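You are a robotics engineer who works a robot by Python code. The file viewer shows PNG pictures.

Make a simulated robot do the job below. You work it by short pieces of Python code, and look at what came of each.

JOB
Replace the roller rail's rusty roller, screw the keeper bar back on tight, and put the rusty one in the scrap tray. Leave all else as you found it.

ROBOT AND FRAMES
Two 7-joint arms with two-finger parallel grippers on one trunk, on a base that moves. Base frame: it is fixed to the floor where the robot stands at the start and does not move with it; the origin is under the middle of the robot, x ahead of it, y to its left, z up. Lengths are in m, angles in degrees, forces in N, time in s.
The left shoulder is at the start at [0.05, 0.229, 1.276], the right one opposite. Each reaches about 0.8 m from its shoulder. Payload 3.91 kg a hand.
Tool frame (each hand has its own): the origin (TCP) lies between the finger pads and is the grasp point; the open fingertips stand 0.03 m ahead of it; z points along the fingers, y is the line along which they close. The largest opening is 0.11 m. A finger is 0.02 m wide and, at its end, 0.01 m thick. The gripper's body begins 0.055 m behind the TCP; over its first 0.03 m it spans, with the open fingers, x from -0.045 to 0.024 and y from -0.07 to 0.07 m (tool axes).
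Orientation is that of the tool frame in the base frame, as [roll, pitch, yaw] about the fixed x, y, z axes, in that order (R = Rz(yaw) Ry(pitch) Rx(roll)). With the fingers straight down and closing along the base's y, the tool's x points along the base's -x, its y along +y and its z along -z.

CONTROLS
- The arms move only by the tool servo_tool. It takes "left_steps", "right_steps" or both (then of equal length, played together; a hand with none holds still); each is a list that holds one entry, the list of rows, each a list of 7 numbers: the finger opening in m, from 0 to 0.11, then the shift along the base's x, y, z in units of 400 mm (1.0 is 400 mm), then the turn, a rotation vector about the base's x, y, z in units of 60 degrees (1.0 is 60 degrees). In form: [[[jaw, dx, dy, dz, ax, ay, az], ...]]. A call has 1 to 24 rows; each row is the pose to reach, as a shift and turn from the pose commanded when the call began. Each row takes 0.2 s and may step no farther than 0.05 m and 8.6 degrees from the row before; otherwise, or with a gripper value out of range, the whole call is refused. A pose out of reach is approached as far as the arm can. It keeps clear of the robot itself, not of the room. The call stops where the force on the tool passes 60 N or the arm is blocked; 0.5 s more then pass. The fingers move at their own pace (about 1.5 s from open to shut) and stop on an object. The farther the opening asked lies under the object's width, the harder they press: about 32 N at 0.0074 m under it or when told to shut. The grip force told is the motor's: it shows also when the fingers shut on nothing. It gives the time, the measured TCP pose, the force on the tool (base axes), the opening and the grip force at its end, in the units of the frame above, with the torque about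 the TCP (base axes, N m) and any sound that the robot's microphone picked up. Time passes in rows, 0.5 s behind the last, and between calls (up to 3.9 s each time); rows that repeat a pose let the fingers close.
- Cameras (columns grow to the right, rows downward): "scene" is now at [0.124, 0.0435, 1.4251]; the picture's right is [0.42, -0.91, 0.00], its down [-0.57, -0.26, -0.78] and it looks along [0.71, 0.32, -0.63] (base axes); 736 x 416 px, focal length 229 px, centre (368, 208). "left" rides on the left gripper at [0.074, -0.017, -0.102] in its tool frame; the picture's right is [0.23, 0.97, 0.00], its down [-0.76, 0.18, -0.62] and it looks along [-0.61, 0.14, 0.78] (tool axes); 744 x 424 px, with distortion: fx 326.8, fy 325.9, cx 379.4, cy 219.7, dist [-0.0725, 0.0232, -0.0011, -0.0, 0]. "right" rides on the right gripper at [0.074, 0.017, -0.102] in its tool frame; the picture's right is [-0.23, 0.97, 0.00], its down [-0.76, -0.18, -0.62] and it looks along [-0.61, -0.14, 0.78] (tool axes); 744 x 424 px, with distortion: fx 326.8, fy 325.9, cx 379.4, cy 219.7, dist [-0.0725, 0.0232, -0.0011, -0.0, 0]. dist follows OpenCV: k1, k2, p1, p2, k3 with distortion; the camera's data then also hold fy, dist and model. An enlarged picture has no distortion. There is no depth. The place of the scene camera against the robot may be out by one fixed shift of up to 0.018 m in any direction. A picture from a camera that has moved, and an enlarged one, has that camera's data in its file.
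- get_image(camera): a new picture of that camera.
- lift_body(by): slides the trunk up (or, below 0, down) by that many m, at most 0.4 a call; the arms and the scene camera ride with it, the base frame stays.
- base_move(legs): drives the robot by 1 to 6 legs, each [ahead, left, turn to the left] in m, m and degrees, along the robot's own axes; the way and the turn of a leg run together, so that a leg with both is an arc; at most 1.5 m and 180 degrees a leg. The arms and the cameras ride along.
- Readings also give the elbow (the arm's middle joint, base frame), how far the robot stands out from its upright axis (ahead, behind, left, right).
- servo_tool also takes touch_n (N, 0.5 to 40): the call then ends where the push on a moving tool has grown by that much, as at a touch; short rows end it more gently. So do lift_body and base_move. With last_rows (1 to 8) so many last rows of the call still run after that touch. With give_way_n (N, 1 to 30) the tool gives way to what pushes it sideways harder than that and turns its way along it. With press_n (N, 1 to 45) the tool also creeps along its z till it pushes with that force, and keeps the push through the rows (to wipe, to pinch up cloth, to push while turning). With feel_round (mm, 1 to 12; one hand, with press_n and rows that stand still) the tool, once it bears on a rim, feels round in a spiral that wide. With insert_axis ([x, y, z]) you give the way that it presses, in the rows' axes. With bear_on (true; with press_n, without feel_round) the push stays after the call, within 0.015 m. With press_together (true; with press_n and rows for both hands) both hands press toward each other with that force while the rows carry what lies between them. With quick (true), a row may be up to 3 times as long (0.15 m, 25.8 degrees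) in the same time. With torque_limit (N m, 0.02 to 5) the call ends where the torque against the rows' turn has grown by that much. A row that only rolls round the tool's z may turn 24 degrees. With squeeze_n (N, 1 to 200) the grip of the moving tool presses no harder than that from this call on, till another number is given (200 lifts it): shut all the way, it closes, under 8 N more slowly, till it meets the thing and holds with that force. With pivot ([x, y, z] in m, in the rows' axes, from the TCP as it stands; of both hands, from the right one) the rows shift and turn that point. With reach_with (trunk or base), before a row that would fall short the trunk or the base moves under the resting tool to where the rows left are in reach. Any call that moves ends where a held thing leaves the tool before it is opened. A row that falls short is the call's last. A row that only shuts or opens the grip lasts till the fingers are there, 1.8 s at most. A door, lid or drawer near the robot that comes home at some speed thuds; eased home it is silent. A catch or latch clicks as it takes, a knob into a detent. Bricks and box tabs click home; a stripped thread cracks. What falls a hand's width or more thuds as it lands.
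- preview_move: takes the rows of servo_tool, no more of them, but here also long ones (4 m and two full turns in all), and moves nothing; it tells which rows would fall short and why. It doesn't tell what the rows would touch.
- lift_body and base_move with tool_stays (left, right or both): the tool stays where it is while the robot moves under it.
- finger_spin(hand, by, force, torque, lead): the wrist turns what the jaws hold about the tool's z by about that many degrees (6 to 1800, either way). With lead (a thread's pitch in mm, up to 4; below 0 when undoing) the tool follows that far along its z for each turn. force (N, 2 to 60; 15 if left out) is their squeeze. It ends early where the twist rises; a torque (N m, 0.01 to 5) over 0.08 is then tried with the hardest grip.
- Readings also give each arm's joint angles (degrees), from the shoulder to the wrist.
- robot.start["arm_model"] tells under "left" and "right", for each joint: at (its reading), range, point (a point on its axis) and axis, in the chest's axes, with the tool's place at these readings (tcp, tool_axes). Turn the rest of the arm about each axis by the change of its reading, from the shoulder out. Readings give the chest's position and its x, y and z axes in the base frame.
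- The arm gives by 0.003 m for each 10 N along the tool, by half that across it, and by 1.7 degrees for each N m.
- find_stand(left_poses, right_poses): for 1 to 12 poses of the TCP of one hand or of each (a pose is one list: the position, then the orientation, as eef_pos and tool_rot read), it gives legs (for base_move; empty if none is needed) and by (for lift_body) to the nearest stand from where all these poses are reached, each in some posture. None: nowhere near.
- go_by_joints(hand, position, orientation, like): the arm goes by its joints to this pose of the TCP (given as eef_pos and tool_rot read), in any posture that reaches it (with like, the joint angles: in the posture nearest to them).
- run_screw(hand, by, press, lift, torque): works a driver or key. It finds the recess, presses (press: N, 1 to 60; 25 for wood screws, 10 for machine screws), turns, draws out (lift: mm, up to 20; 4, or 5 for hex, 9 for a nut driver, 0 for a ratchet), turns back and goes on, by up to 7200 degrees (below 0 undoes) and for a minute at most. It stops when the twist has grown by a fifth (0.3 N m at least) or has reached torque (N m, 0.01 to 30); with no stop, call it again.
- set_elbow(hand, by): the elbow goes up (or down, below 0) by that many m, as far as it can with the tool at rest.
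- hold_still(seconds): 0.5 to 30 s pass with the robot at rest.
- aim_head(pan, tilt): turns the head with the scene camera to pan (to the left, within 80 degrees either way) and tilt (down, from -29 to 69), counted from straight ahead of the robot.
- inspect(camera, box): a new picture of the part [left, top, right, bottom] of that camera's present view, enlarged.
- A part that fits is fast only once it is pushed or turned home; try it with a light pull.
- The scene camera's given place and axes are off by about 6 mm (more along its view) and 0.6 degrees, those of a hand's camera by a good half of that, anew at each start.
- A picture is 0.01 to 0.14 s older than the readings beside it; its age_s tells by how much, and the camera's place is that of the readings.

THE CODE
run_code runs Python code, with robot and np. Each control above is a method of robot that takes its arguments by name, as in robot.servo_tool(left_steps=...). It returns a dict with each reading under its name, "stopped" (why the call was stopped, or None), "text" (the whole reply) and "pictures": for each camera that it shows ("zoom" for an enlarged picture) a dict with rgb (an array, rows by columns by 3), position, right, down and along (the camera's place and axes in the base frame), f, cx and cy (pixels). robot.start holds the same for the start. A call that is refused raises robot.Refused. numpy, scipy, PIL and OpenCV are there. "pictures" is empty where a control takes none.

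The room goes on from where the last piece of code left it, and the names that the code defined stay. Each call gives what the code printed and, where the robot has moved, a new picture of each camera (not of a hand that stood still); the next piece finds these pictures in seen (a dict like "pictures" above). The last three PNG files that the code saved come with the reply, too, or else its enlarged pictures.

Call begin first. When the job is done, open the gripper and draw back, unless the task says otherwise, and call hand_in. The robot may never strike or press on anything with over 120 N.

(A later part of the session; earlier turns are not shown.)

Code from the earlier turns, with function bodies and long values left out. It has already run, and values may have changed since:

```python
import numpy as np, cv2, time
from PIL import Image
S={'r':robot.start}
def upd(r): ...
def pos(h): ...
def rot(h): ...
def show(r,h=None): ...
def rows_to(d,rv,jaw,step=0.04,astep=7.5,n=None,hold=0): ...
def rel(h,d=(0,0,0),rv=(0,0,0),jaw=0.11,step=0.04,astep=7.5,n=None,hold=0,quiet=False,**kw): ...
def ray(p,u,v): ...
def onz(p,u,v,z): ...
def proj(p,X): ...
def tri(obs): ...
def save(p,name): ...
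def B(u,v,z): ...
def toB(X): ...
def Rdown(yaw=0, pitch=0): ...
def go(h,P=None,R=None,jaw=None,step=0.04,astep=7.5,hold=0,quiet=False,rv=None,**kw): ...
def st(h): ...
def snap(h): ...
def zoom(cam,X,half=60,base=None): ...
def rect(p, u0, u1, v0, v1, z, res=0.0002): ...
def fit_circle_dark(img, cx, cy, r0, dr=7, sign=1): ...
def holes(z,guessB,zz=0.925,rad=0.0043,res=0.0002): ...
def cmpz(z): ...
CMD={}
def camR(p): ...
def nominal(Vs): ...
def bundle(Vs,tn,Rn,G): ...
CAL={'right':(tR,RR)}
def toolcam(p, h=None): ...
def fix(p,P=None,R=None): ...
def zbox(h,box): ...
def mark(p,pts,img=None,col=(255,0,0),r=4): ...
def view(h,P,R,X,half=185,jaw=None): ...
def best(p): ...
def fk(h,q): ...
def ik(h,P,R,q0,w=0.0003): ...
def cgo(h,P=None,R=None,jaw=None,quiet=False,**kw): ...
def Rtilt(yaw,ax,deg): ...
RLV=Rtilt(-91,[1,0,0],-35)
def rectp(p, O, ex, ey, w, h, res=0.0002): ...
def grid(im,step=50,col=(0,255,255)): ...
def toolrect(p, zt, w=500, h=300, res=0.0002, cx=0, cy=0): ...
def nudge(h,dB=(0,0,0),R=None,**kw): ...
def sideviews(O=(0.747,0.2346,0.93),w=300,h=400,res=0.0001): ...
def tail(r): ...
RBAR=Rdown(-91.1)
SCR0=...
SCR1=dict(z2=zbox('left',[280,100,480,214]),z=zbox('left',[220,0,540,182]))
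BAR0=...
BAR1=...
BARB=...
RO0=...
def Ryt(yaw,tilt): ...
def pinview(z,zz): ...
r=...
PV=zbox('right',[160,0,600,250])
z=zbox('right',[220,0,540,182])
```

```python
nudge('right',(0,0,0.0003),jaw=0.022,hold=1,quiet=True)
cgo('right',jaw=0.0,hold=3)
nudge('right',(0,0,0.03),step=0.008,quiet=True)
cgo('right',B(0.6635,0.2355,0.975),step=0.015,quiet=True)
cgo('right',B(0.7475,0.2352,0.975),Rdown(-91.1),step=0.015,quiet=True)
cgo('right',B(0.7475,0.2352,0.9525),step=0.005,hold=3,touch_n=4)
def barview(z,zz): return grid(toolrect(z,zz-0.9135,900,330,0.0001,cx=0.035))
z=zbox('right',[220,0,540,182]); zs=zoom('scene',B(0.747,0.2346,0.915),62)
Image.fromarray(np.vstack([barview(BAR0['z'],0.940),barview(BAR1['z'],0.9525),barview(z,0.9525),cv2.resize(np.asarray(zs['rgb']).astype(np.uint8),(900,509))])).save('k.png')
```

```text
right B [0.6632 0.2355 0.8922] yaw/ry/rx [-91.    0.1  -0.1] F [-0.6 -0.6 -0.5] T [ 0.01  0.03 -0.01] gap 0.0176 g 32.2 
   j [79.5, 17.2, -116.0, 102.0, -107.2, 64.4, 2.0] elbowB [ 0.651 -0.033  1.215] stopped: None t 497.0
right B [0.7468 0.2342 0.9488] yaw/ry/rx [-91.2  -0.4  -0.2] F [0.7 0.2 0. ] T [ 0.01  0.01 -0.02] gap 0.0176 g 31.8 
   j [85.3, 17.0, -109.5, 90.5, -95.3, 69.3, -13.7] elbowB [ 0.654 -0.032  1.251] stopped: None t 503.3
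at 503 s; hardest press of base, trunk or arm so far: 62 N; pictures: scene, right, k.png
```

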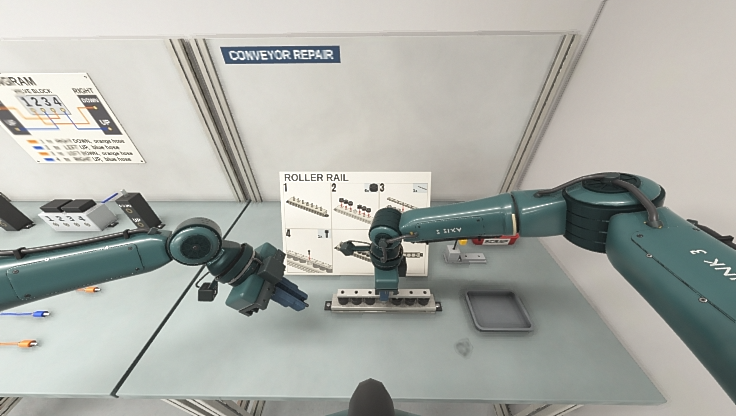

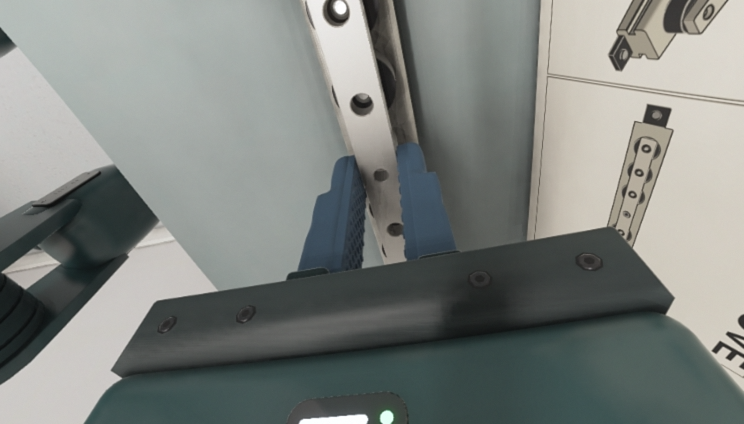

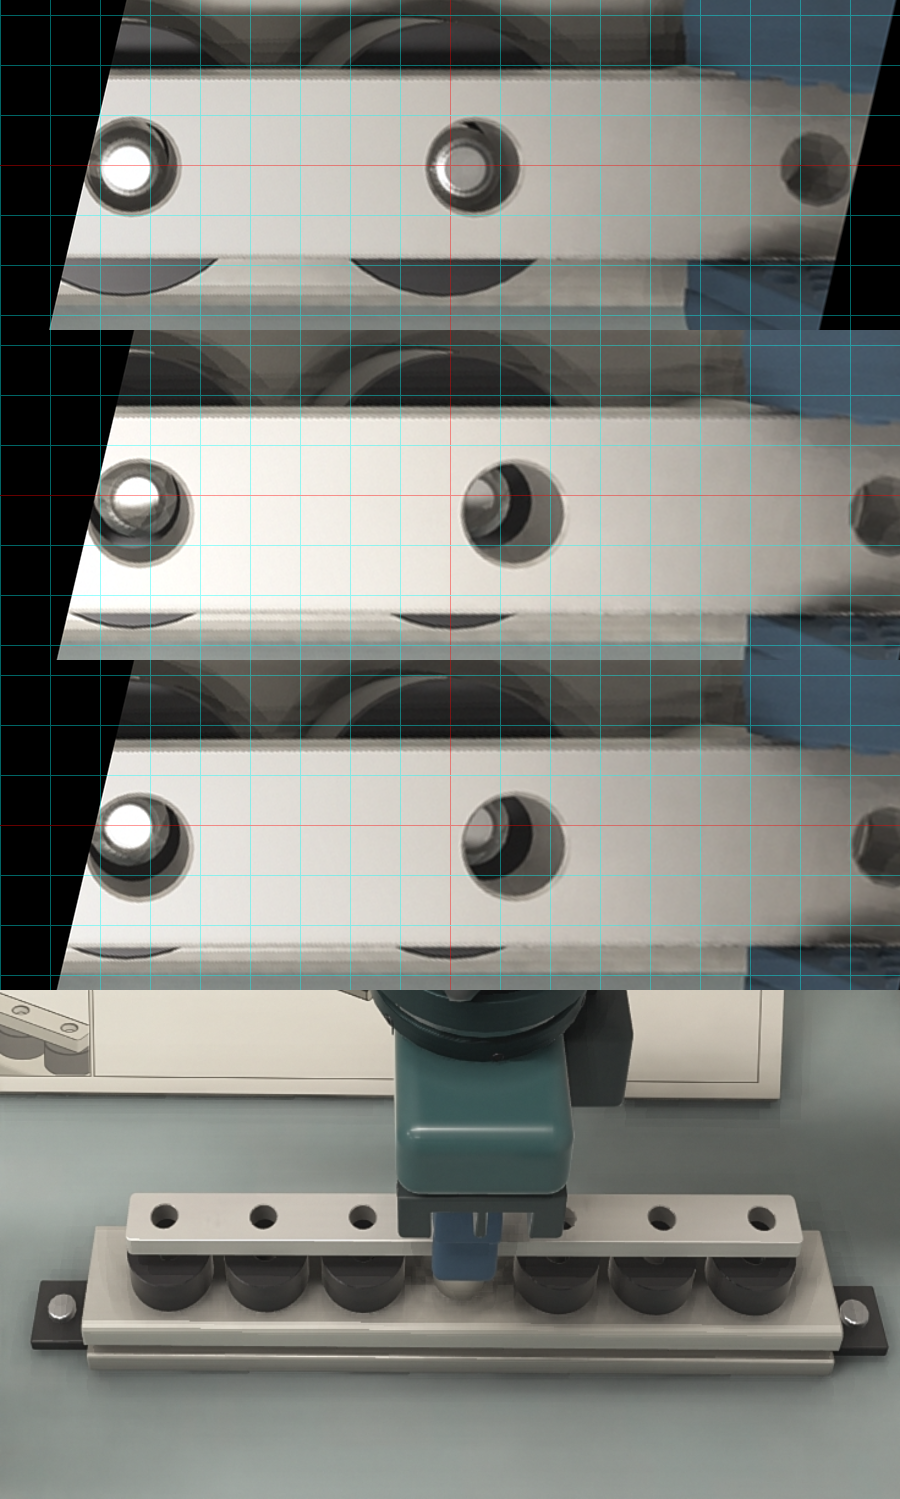

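```python
r=nudge('right',(0,0,-0.013),step=0.001,touch_n=6)
print(tail(r))
r=upd(robot.hold_still(seconds=1)); print(toB(r['right_mean force']))
z=zbox('right',[220,0,540,182]); zs=zoom('scene',B(0.747,0.2346,0.915),62)
Image.fromarray(np.vstack([barview(BAR0['z'],0.940),barview(z,0.940),cv2.resize(np.asarray(zs['rgb']).astype(np.uint8),(900,509))])).save('k.png')
```

```text
right B [0.7472 0.2355 0.9399] yaw/ry/rx [-91.2  -0.3   0.1] F [ 0.2 -0.6  5.2] T [-0.03  0.1  -0.05] gap 0.0176 g 31.6 
   j [84.1, 16.5, -110.0, 89.4, -96.1, 68.4, -13.9] elbowB [ 0.652 -0.029  1.239] stopped: None t 506.3
stops so far: 1
[ 0.1023 -0.8525  4.87  ]
at 507 s; hardest press of base, trunk or arm so far: 62 N; pictures: scene, right, k.png
```

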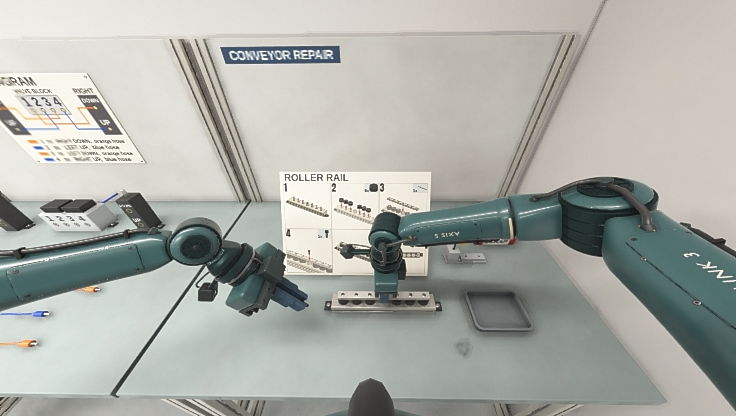

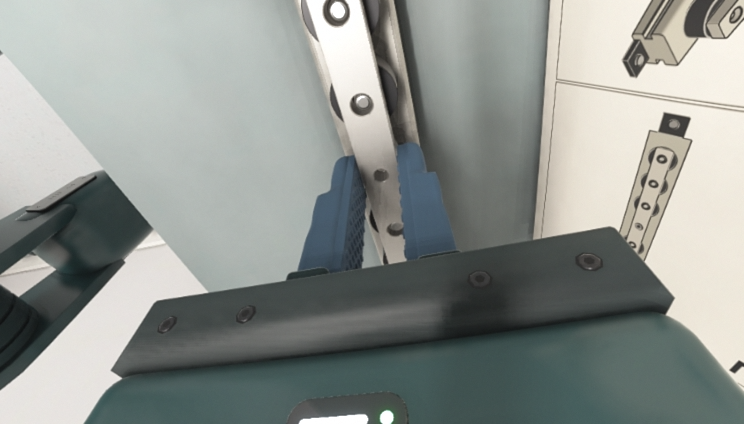

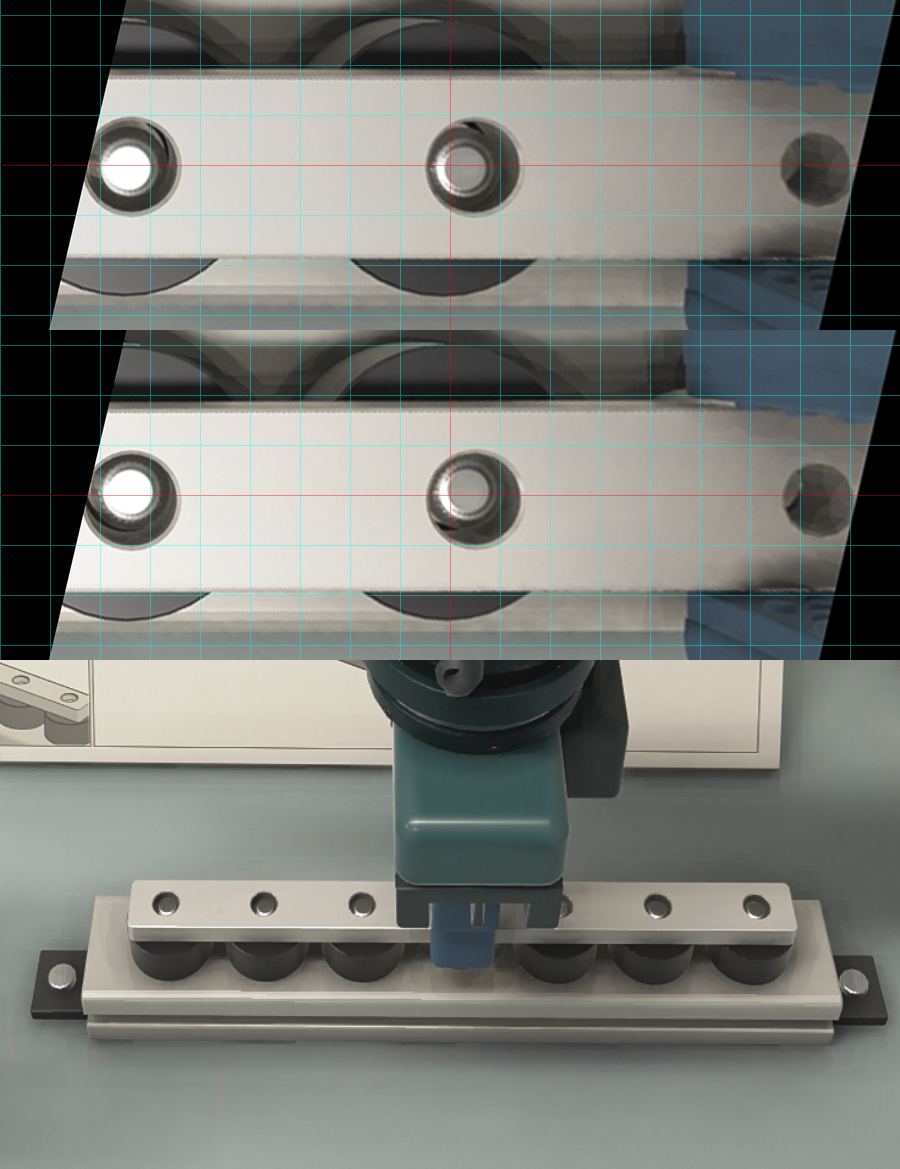

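```python
nudge('right',(0,0,0.0012),hold=1,quiet=True)
cgo('right',jaw=0.04,hold=3,quiet=True)
nudge('right',(0,0,0.04),step=0.015,quiet=True)
# camera straight above the centre hole, tool tilted back 15 deg
Rv=Ryt(-91.1,-15)
camoff=Rv.apply(CAL['right'][0])
Pt=B(0.7472,0.2346,1.07)-camoff; print(toB(Pt))
cgo('right',Pt,Rv,hold=3)
p=snap('right'); z=fix(zoom('right',B(0.7472,0.2346,0.9157),62,p))
z2=fix(zoom('right',B(0.7472,0.2346,0.9157),200,p))
print(toB(z['position']))
Image.fromarray(np.hstack([grid(rectp(z,(0.7472,0.2346,0.9157),(0,-1,0),(1,0,0),500,500,0.00004)),grid(rectp(z2,(0.7472,0.2346,0.9157),(0,-1,0),(1,0,0),900,500,0.00012))])).save('k.png')
```

```text
[0.7288 0.1899 0.947 ]
right B [0.7283 0.1901 0.9479] yaw/ry/rx [-91.1  -0.7  15.1] F [0.8 1.  3.3] T [-0.04 -0.11  0.  ] gap 0.0399 g 0.7 
   j [81.1, 34.7, -107.4, 102.2, -97.3, 55.4, -20.6] elbowB [ 0.616 -0.117  1.241] stopped: None t 511.3
[0.746  0.2345 1.0711]
at 511 s; hardest press of base, trunk or arm so far: 62 N; pictures: scene, right, k.png
```

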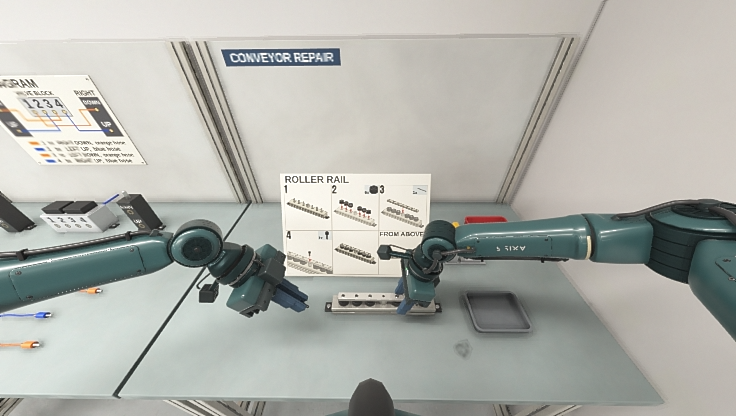

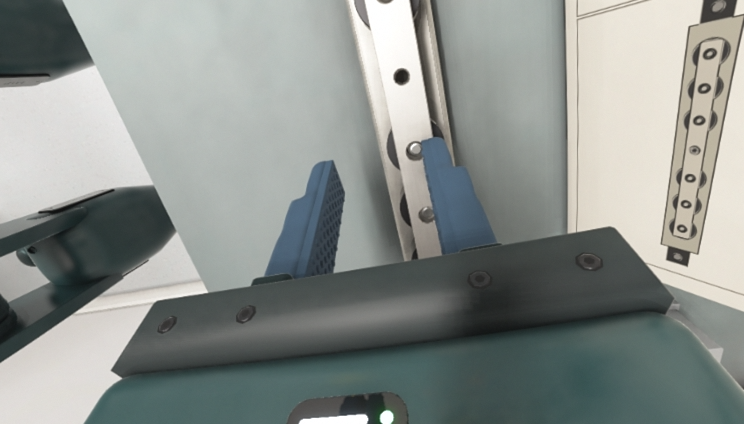

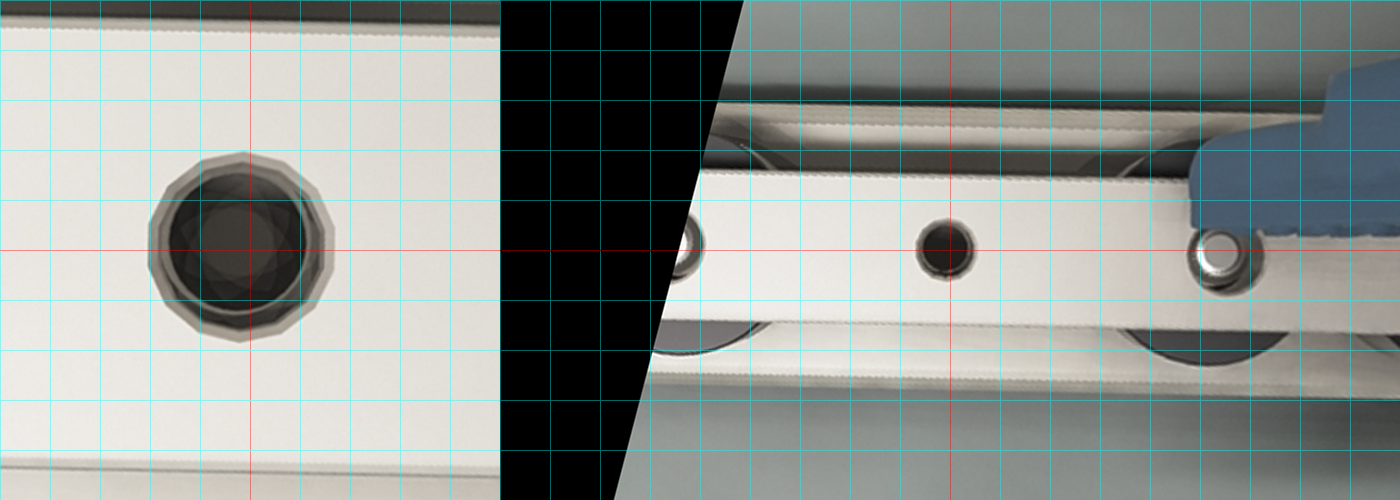

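```python
nudge('right',(0,0,0.06),step=0.01)
cgo('right',B(0.78,0.03,1.06),Rdown(-60),step=0.03)
cgo('left',B(0.745,0.40,1.03),RBAR,step=0.03,astep=5,quiet=True)
R0=SCR0['read'][1]
cgo('left',B(0.7475,0.234,1.02),R0,step=0.03,quiet=True)
cgo('left',B(0.7475,0.234,0.976),step=0.01,hold=3)
z=zbox('left',[280,100,480,214]); zb_=zbox('left',[220,0,540,182])
Image.fromarray(np.vstack([np.hstack([SCR1['z2']['rgb'],z['rgb']]),np.hstack([SCR1['z']['rgb'],zb_['rgb']])]).astype(np.uint8)).save('k.png')
```

```text
right B [0.729  0.1888 1.0068] yaw/ry/rx [-91.2  -0.2  15. ] F [-0.1  0.2 -0.6] T [ 0.01 -0.    0.01] gap 0.0395 g 0.1 
   j [86.7, 36.7, -103.6, 106.4, -91.9, 61.7, -19.9] elbowB [ 0.613 -0.13   1.267] stopped: None t 513.0
right B [0.7788 0.0288 1.0582] yaw/ry/rx [-60.1  -0.1   0.2] F [0.6 0.4 0. ] T [ 0.03 -0.02  0.  ] gap 0.0395 g 0.0 
   j [96.1, 49.5, -104.8, 99.2, -87.6, 79.2, -71.0] elbowB [ 0.568 -0.181  1.303] stopped: None t 515.4
left B [0.7454 0.2331 0.9784] yaw/ry/rx [-91.1   0.2   0.3] F [-0.2  0.  -0.1] T [0.04 0.01 0.01] gap 0.0089 g 18.8 
   j [81.8, 6.0, -100.9, 81.6, 83.5, -77.5, -13.9] elbowB [0.665 0.514 1.239] stopped: None t 521.0
at 521 s; hardest press of base, trunk or arm so far: 62 N; pictures: scene, right, left, k.png
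```

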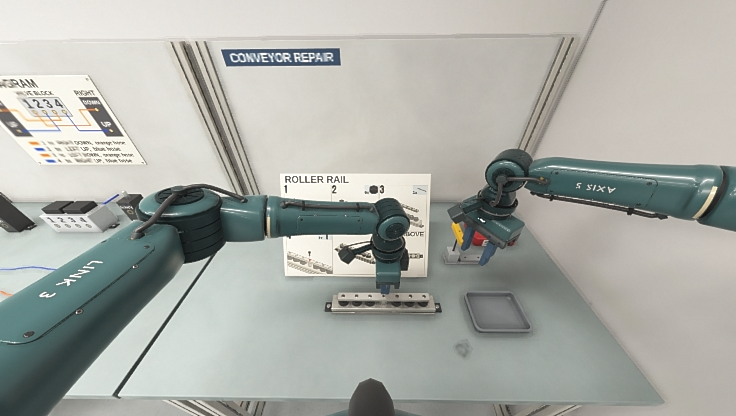

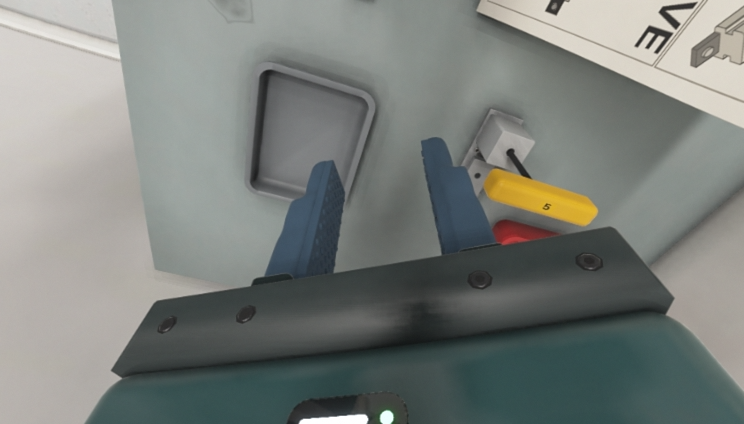

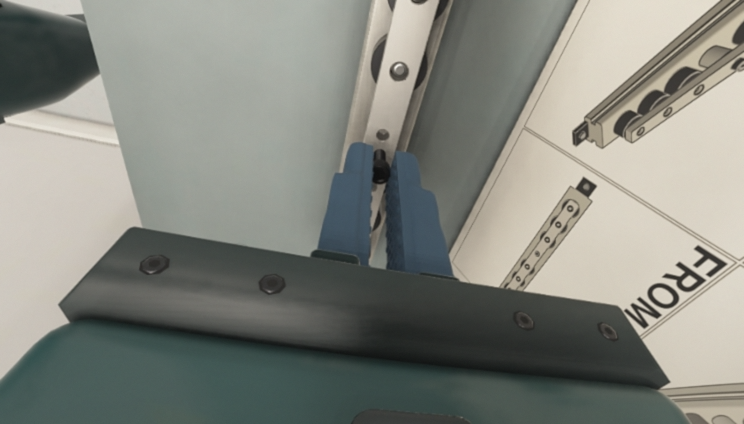

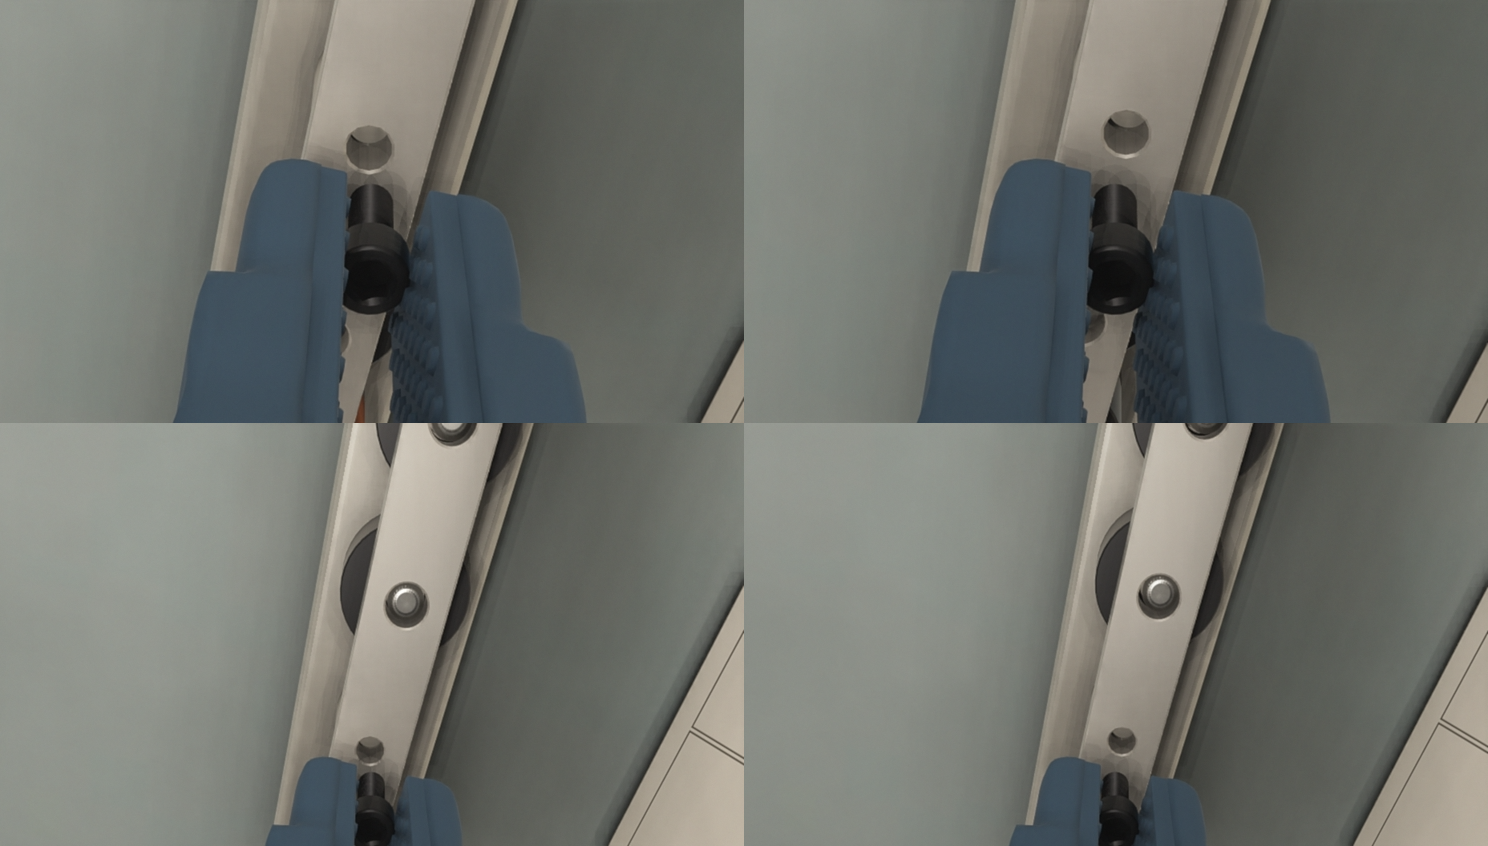

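```python
def toolhole(z,zt,x0,y0,rad,res=0.00008):
    n=200; im=toolrect(z,zt,n,n,res,cx=x0,cy=y0); gr=im.astype(np.float32).mean(2)
    R_=rad/res; m_=int(R_+10); yy,xx=np.mgrid[-m_:m_+1,-m_:m_+1]; rr=np.hypot(xx,yy)
    T=np.where(rr<R_-9,0,np.where(rr<R_,-1.3,np.where(rr<R_+9,1.,0))).astype(np.float32)
    m=cv2.matchTemplate(gr,T,cv2.TM_CCOEFF); iy,ix=np.unravel_index(m.argmax(),m.shape)
    cx,cy,r_,e=fit_circle_dark(im,ix+m_,iy+m_,R_,6)
    im=im.copy(); cv2.circle(im,(int(round(cx*8)),int(round(cy*8))),int(r_*8),(255,0,0),1,cv2.LINE_AA,3)
    return np.array([x0-(cx-n/2)*res,y0-(cy-n/2)*res]),r_*res,e,im
a0=toolhole(SCR0['z'],0.949-0.9157,0.0336,0,0.0046); print('ref +1 hole at screw-in pose',a0[:3])
ims=[a0[3]]
def meas():
    z=zbox('left',[260,30,500,167]); zt=pos('left')[2]-0.9157
    a=toolhole(z,zt,0.0336,0,0.0046); b=toolhole(z,zt,0.0,0,0.0034)
    cam=CAL['left'][0]; s=0.0336/np.linalg.norm(a[0]-b[0])
    print('zt',round(zt,4),'+1',a[0]*1000,round(a[1]*1000,2),round(a[2],2),'ctr',b[0]*1000,round(b[1]*1000,2),round(b[2],2),'scaled ctr',(cam[:2]+(b[0]-cam[:2])*s)*1000,'zt scaled',round(cam[2]+(zt-cam[2])*s,4))
    ims.extend([a[3],b[3]]); return a[0],b[0]
meas()
nudge('left',(0.0015,0.001,-0.012),step=0.003,hold=3)
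meas()
z=zbox('left',[320,120,440,188])
Image.fromarray(np.vstack([np.hstack(ims),cv2.resize(np.asarray(z['rgb']).astype(np.uint8),(1000,568))])).save('k.png')
```

```text
ref +1 hole at screw-in pose (array([0.0342, 0.0002]), np.float64(0.00454179906428551), np.float64(0.5239334418540642))
zt 0.0627 +1 [35.1946  1.2864] 4.45 0.14 ctr [1.861  1.1635] 3.4 0.39 scaled ctr [1.2966 1.3032] zt scaled 0.064
left B [0.7483 0.2333 0.9679] yaw/ry/rx [-91.1   0.3   0.3] F [ 0.8  0.7 -0.5] T [-0.01  0.03  0.01] gap 0.0089 g 19.3 
   j [80.5, 5.8, -101.4, 80.4, 82.7, -76.5, -14.6] elbowB [0.662 0.513 1.233] stopped: None t 522.7
zt 0.0522 +1 [33.9613 -0.2588] 4.48 0.17 ctr [ 0.4565 -0.3576] 3.35 0.68 scaled ctr [ 0.2522 -0.3124] zt scaled 0.0526
at 523 s; hardest press of base, trunk or arm so far: 62 N; pictures: scene, left, k.png
```

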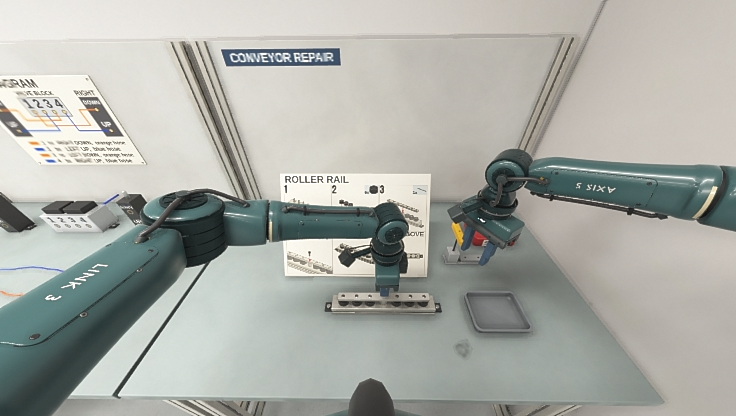

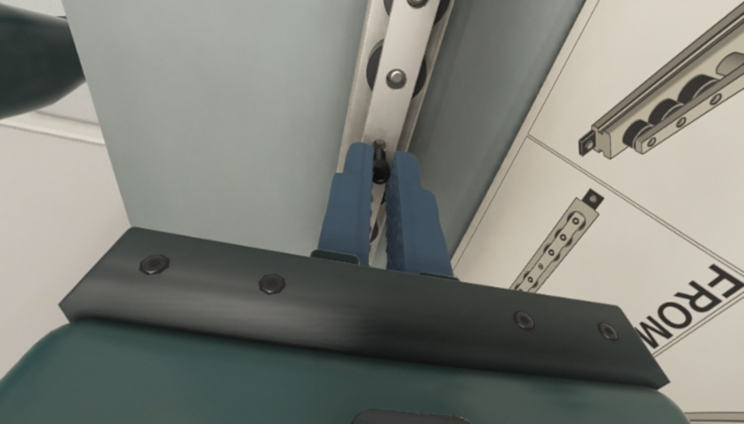

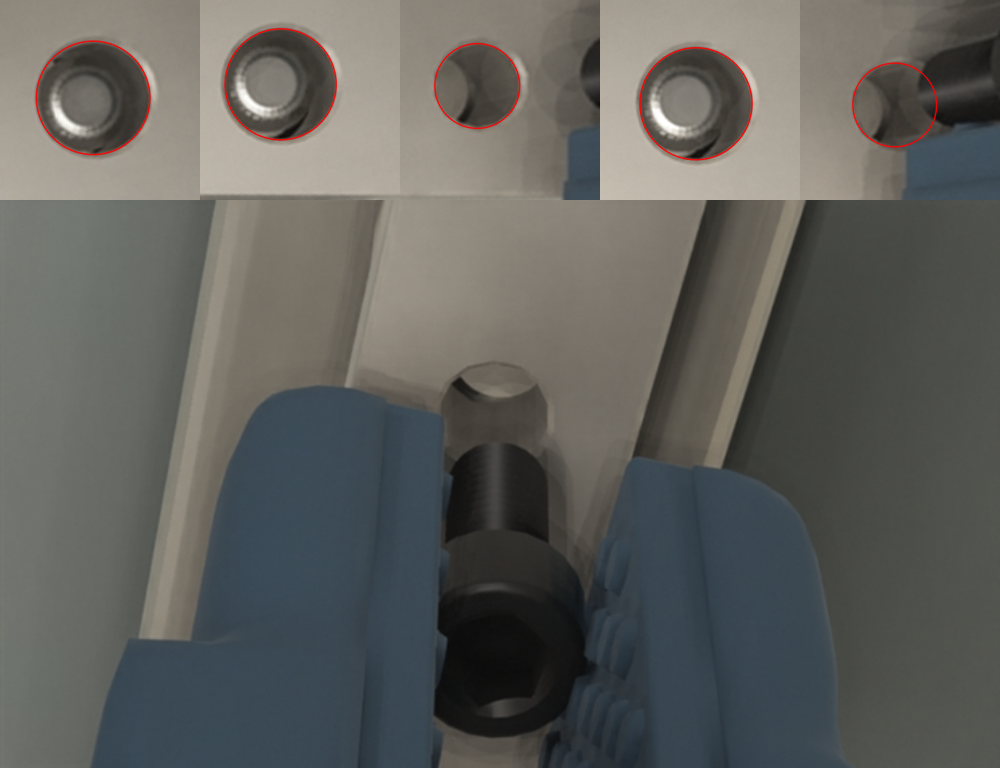

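```python
nudge('left',(-0.0003,0,-0.007),step=0.001,hold=3,touch_n=3)
z=zbox('left',[260,30,500,167]); a=toolhole(z,pos('left')[2]-0.9157,0.0336,0,0.0046); print(a[0]*1000,a[1])
z=zbox('left',[320,120,440,188])
```

```text
left B [0.748  0.2343 0.9601] yaw/ry/rx [-91.1   0.3   0.3] F [ 0.8  0.5 -0.9] T [0.   0.02 0.01] gap 0.0089 g 19.6 
   j [79.8, 5.6, -101.8, 79.8, 82.1, -76.0, -14.8] elbowB [0.661 0.511 1.226] stopped: None t 525.1
[34.1879 -0.5096] 0.004449665499083579
at 525 s; hardest press of base, trunk or arm so far: 62 N; pictures: scene, left, 589_zoom.png, 590_zoom.png
```

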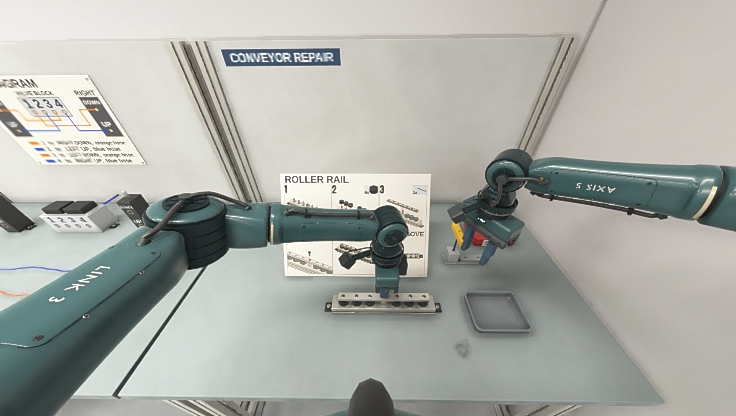

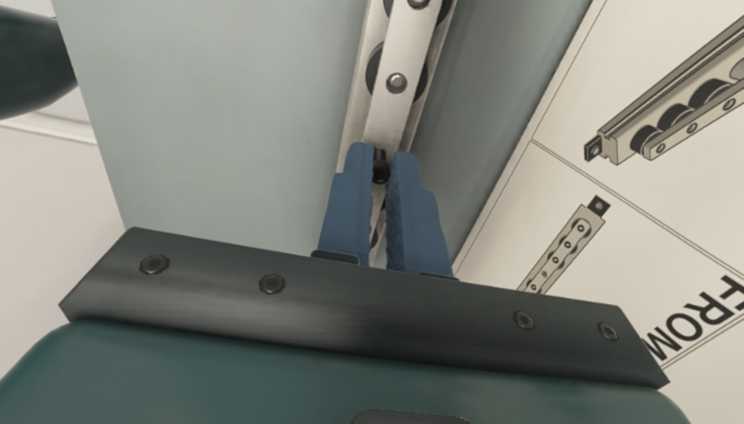

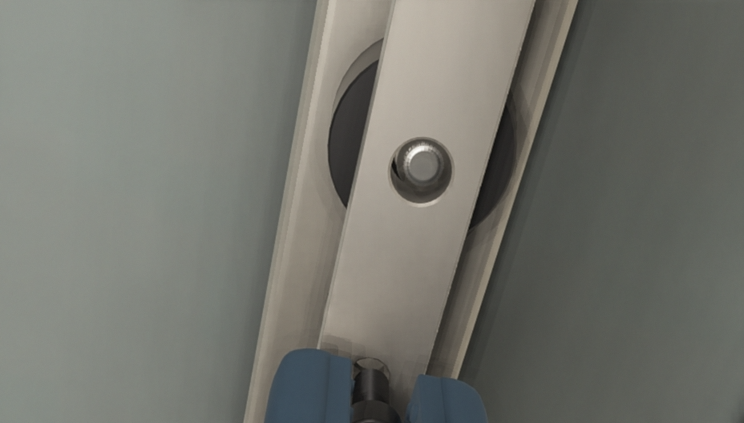

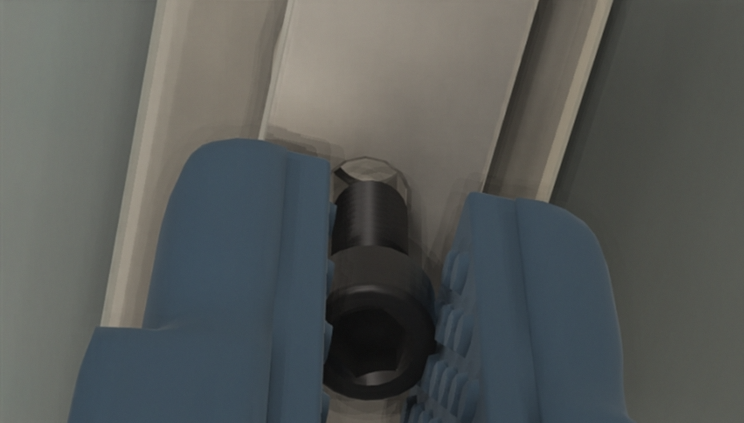

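```python
nudge('left',(-0.0005,0,0),hold=2,quiet=True)
r=nudge('left',(0,0,-0.014),step=0.0007,touch_n=3); print(tail(r))
r=upd(robot.hold_still(seconds=1)); print(toB(r['left_mean force']))
z=zbox('left',[260,30,500,167]); a=toolhole(z,pos('left')[2]-0.9157,0.0336,0,0.0046); print(a[0]*1000,a[1])
z=zbox('left',[280,100,480,214])
Image.fromarray(np.vstack([SCR0['z2']['rgb'],z['rgb']]).astype(np.uint8)).save('k.png')
```

```text
left B [0.7478 0.2339 0.948 ] yaw/ry/rx [-91.2   0.1   0.2] F [ 0.6 -0.6 -2.4] T [ 0.04 -0.03 -0.02] gap 0.0089 g 19.9 
   j [78.7, 5.4, -102.3, 79.0, 81.2, -75.2, -15.1] elbowB [0.657 0.509 1.223] stopped: stopped in row 19 (left hand): the force on the tool changed by as much as was asked; the commanded pose now lies on the row's line, as far along as the tool got t 530.2
stops so far: 1 | stopped in row 19 (left hand): the force on the tool changed by as much as was asked; the commanded pose now lies on the row's line, as far along as the tool got
[ 1.0721 -0.0598 -1.26  ]
[34.9598  0.2485] 0.004581714453176177
at 531 s; hardest press of base, trunk or arm so far: 62 N; pictures: scene, left, k.png
```

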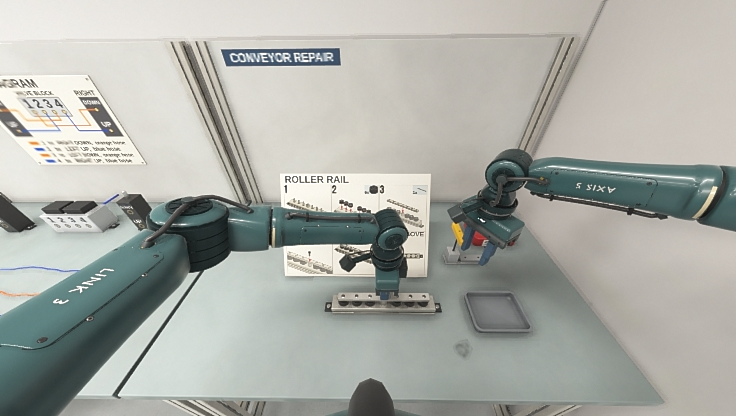

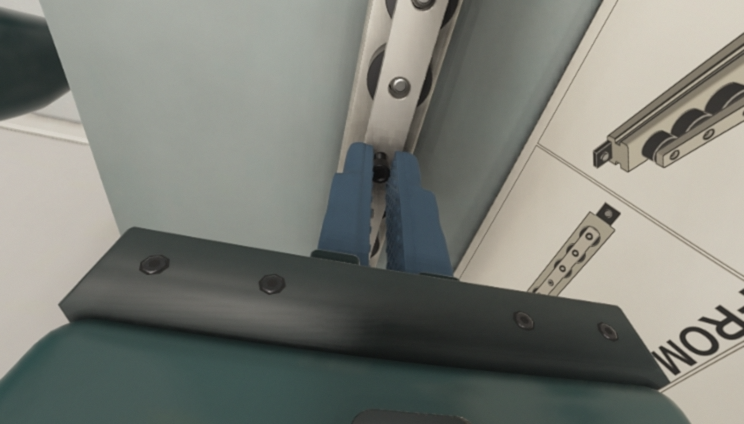

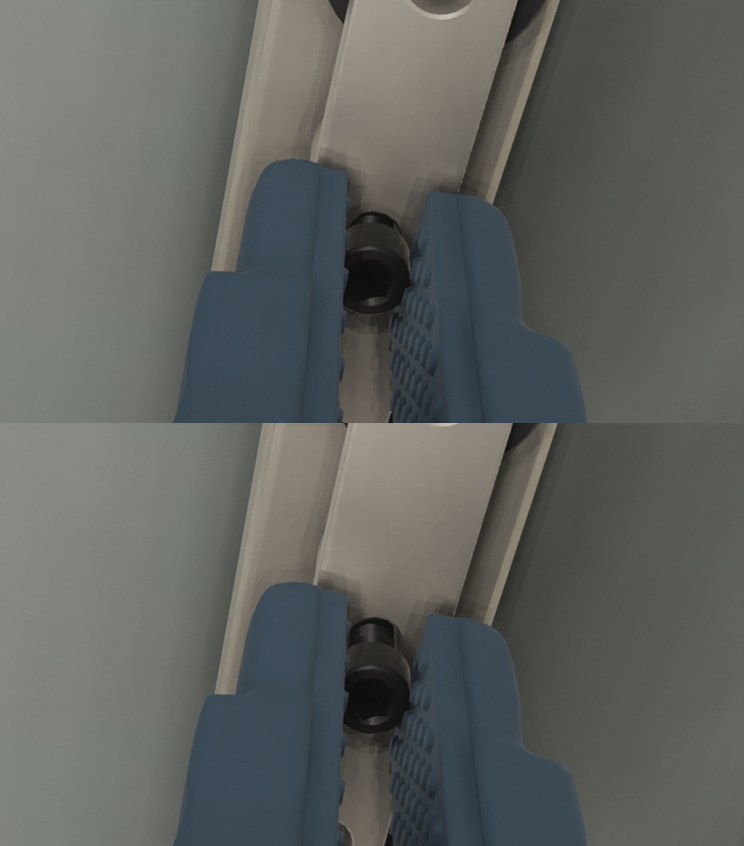

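```python
z=zbox('left',[220,0,540,182])
ims=[grid(toolrect(zz_,0.0333,900,260,0.0001,cx=0.03)) for zz_ in (SCR0['z'],z)]
cgo('right',B(0.76,0.06,1.06),Rdown(-160),quiet=True)
RRV=Rtilt(-271,[1,0,0],35)
cgo('right',B(0.747,0.06,1.06),Rdown(-271),quiet=True,jaw=0.08)
cgo('right',B(0.747,0.085,1.0),RRV,step=0.02,astep=5,hold=2); print(S['r']['stands out'])
zr=fix(zoom('right',B(0.747,0.2346,0.92),62))
ims.append(grid(rectp(zr,(0.7472,0.2346,0.92),(-1,0,0),(0,0,1),900,500,0.00006)))
Image.fromarray(np.vstack(ims)).save('k.png')
```

```text
right B [0.7454 0.0831 1.001 ] yaw/ry/rx [88.9  0.3 34.5] F [ 0.1 -1.   0. ] T [-0.03 -0.04  0.03] gap 0.0795 g 0.0 
   j [79.1, 58.6, -98.2, 101.6, -68.6, 52.7, 121.3] elbowB [ 0.532 -0.212  1.241] stopped: None t 540.3
[0.499, 0.295, 0.301, 0.549]
at 540 s; hardest press of base, trunk or arm so far: 62 N; pictures: scene, right, left, k.png
```

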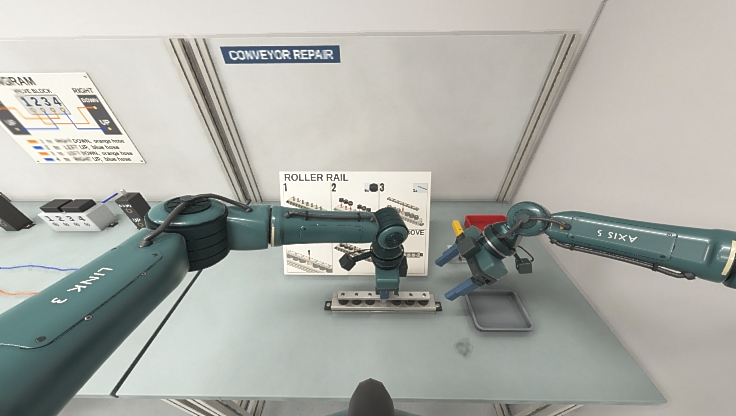

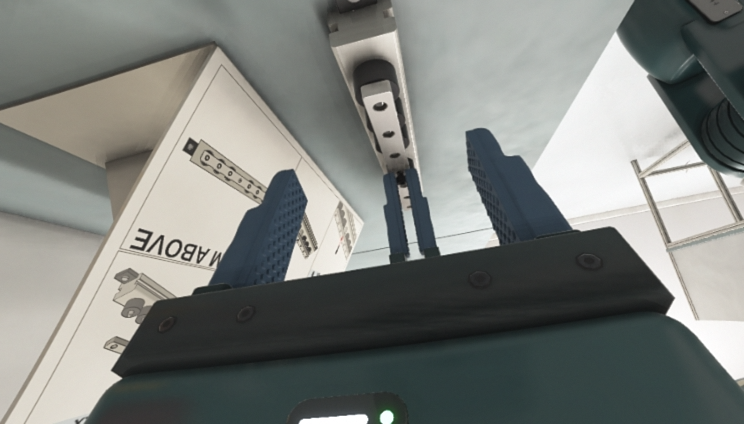

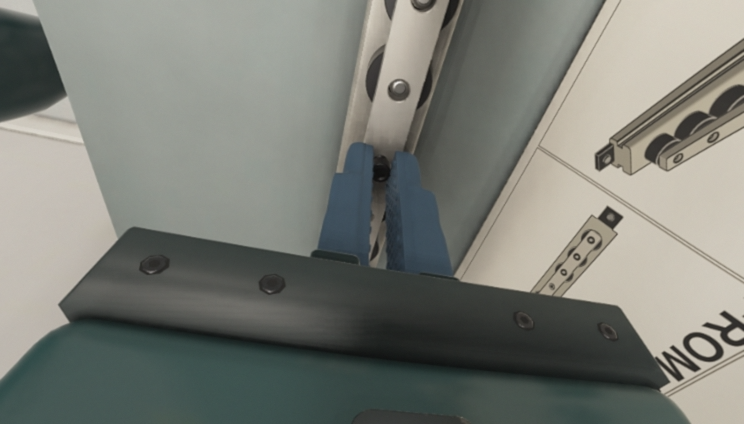

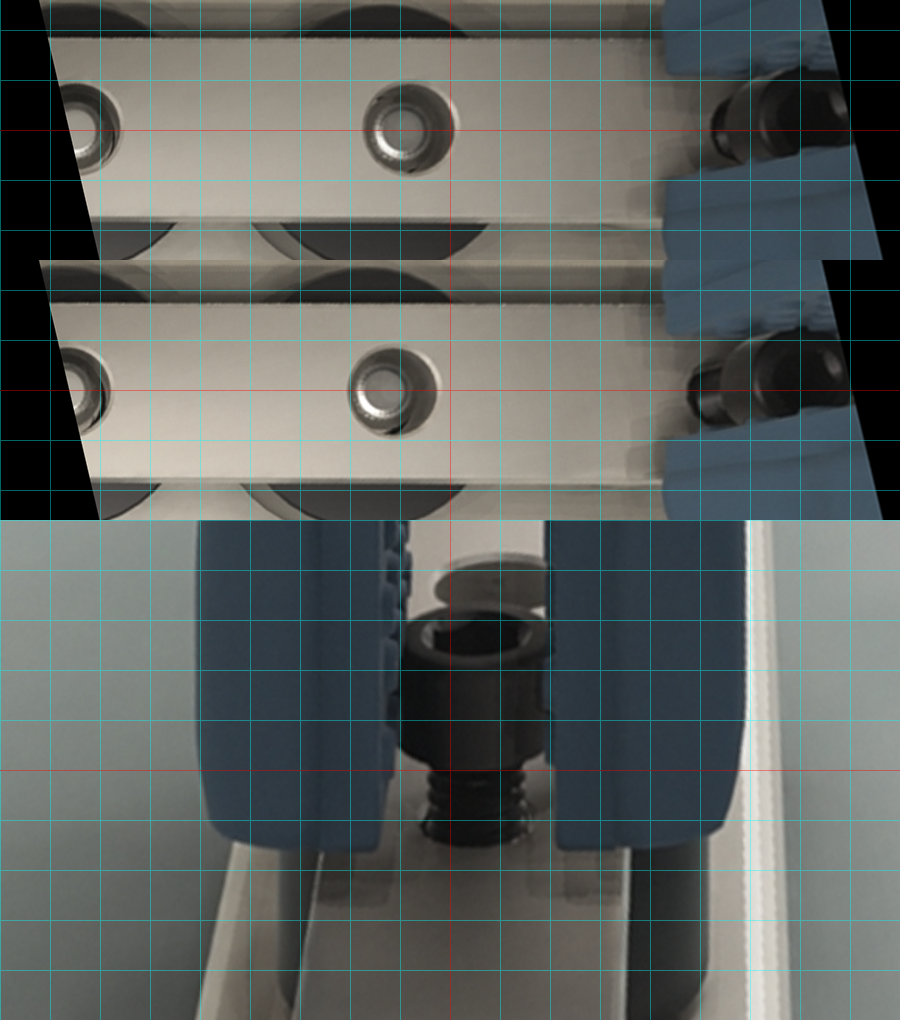

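```python
r=upd(robot.hold_still(seconds=1)); print(toB(r['left_mean force'])); st('left')
r=upd(robot.finger_spin(hand='left',by=720,force=15,torque=0.05,lead=1.0)); print(tail(r)); st('left')
zr=fix(zoom('right',B(0.747,0.2346,0.92),62))
Image.fromarray(grid(rectp(zr,(0.7472,0.2346,0.92),(-1,0,0),(0,0,1),900,500,0.00006))).save('k.png')
```

```text
[1.1587 0.4128 1.02  ]
left B [0.7471 0.2337 0.9502] yaw/ry/rx [-91.1   0.1   0.2] F [0.9 0.9 0.5] T [ 0.01 -0.03  0.03] gap 0.0088 g 19.4 
   j [79.3, 5.5, -101.8, 79.6, 81.5, -75.8, -14.7] elbowB [0.659 0.509 1.215] stopped: None t 541.3
stops so far: 1 | fingers rolled: 720.0 | strokes: 6
left B [0.7467 0.2341 0.9527] yaw/ry/rx [-92.1   0.5   0.5] F [ 0.6 -0.3 -0.7] T [-0.01  0.01  0.01] gap 0.0165 g 0.2 
   j [57.6, 4.2, -72.4, 79.1, 55.6, -97.2, -24.3] elbowB [0.621 0.504 1.119] stopped: None t 584.3
at 584 s; hardest press of base, trunk or arm so far: 62 N; pictures: scene, left, k.png
```

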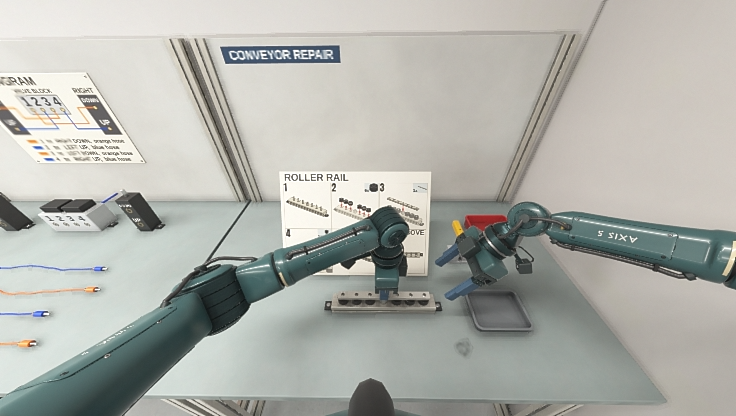

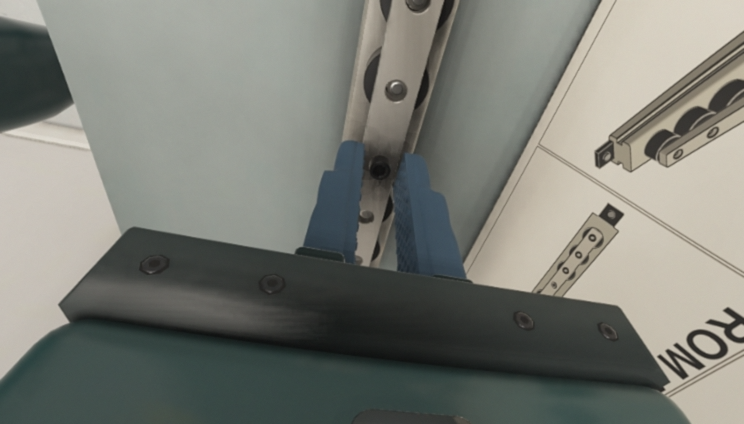

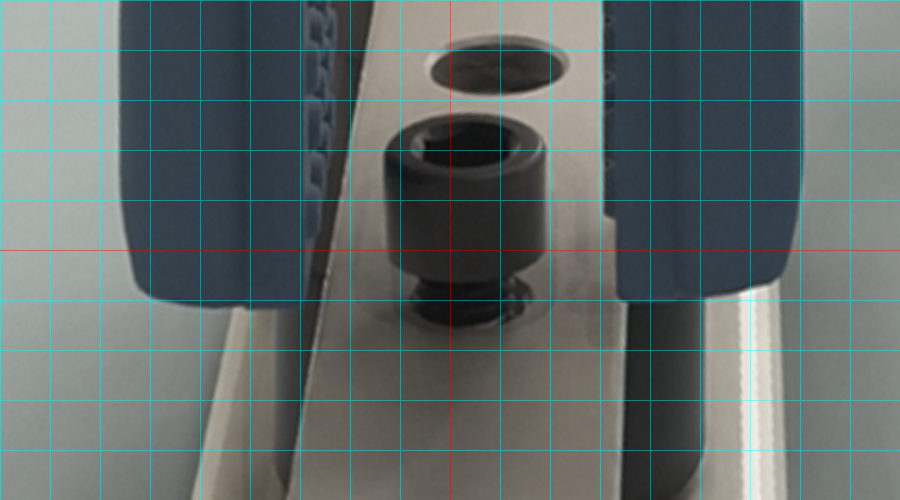

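```python
CMD['left']=[pos('left').copy(),rot('left')]
nudge('left',(0,0,0.07),step=0.015,jaw=0.03,quiet=True)
r=upd(robot.set_elbow(hand='left',by=0.10)); st('left')
cgo('left',B(0.745,0.39,1.03),Rdown(-91),jaw=0.11,quiet=True)
cgo('left',B(0.74,0.39,0.998),RLV)
CMD['right']=[pos('right').copy(),rot('right')]
cgo('right',B(0.76,0.07,1.07),Rdown(-271),step=0.02,quiet=True)
cgo('right',B(0.77,0.06,1.07),Rdown(-140),quiet=True)
cgo('right',B(0.79,0.02,1.07),Rdown(-1),jaw=0.05); print(S['r']['stands out'])
cgo('right',B(0.899,0.011,1.06),quiet=True)
cgo('right',B(0.900,0.011,1.025),hold=3,step=0.015)
z=zbox('right',[200,40,560,245])
zl=fix(zoom('left',B(0.9,0.012,0.94),62)); zs=zoom('scene',B(0.9,0.012,0.94),62)
O=(0.9005,0.012,0.94)
Image.fromarray(np.hstack([grid(toolrect(z,pos('right')[2]-0.986,600,600)),grid(rectp(zl,O,(1,0,0),(0,0,1),400,600)),grid(rectp(zs,O,(0,-1,0),(0,0,1),400,600))])).save('k.png')
```

```text
left B [0.7481 0.2332 1.0199] yaw/ry/rx [-92.1   0.5   0.5] F [ 0.2 -0.1 -0.2] T [ 0.01 -0.01 -0.01] gap 0.0306 g 0.1 
   j [84.9, 6.7, -97.1, 83.3, 86.2, -82.4, -15.0] elbowB [0.665 0.516 1.252] stopped: None t 587.0
left B [0.7419 0.3894 0.9967] yaw/ry/rx [-91.1   0.1 -35. ] F [ 0.4  0.4 -0.3] T [ 0.03  0.02 -0.02] gap 0.11 g 0.1 
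   j [70.1, 50.8, -88.7, 104.0, 99.1, -52.4, -47.0] elbowB [0.555 0.728 1.213] stopped: None t 590.5
right B [0.7892 0.0222 1.0683] yaw/ry/rx [-0.9  0.4  0. ] F [ 0.4 -0.4  0.3] T [ 0.02 -0.    0.  ] gap 0.0497 g 0.0 
   j [94.6, 49.3, -101.2, 96.3, -87.6, 82.2, -132.7] elbowB [ 0.568 -0.179  1.299] stopped: None t 600.7
[0.534, 0.295, 0.518, 0.519]
right B [0.9005 0.0124 1.0239] yaw/ry/rx [-1.   0.4  0. ] F [ 0.  -0.4  1. ] T [ 0.01 -0.01  0.01] gap 0.0497 g 0.1 
   j [87.0, 31.3, -99.3, 58.4, -86.3, 79.7, -152.1] elbowB [ 0.628 -0.102  1.268] stopped: None t 603.5
at 604 s; hardest press of base, trunk or arm so far: 62 N; pictures: scene, right, left, k.png
```

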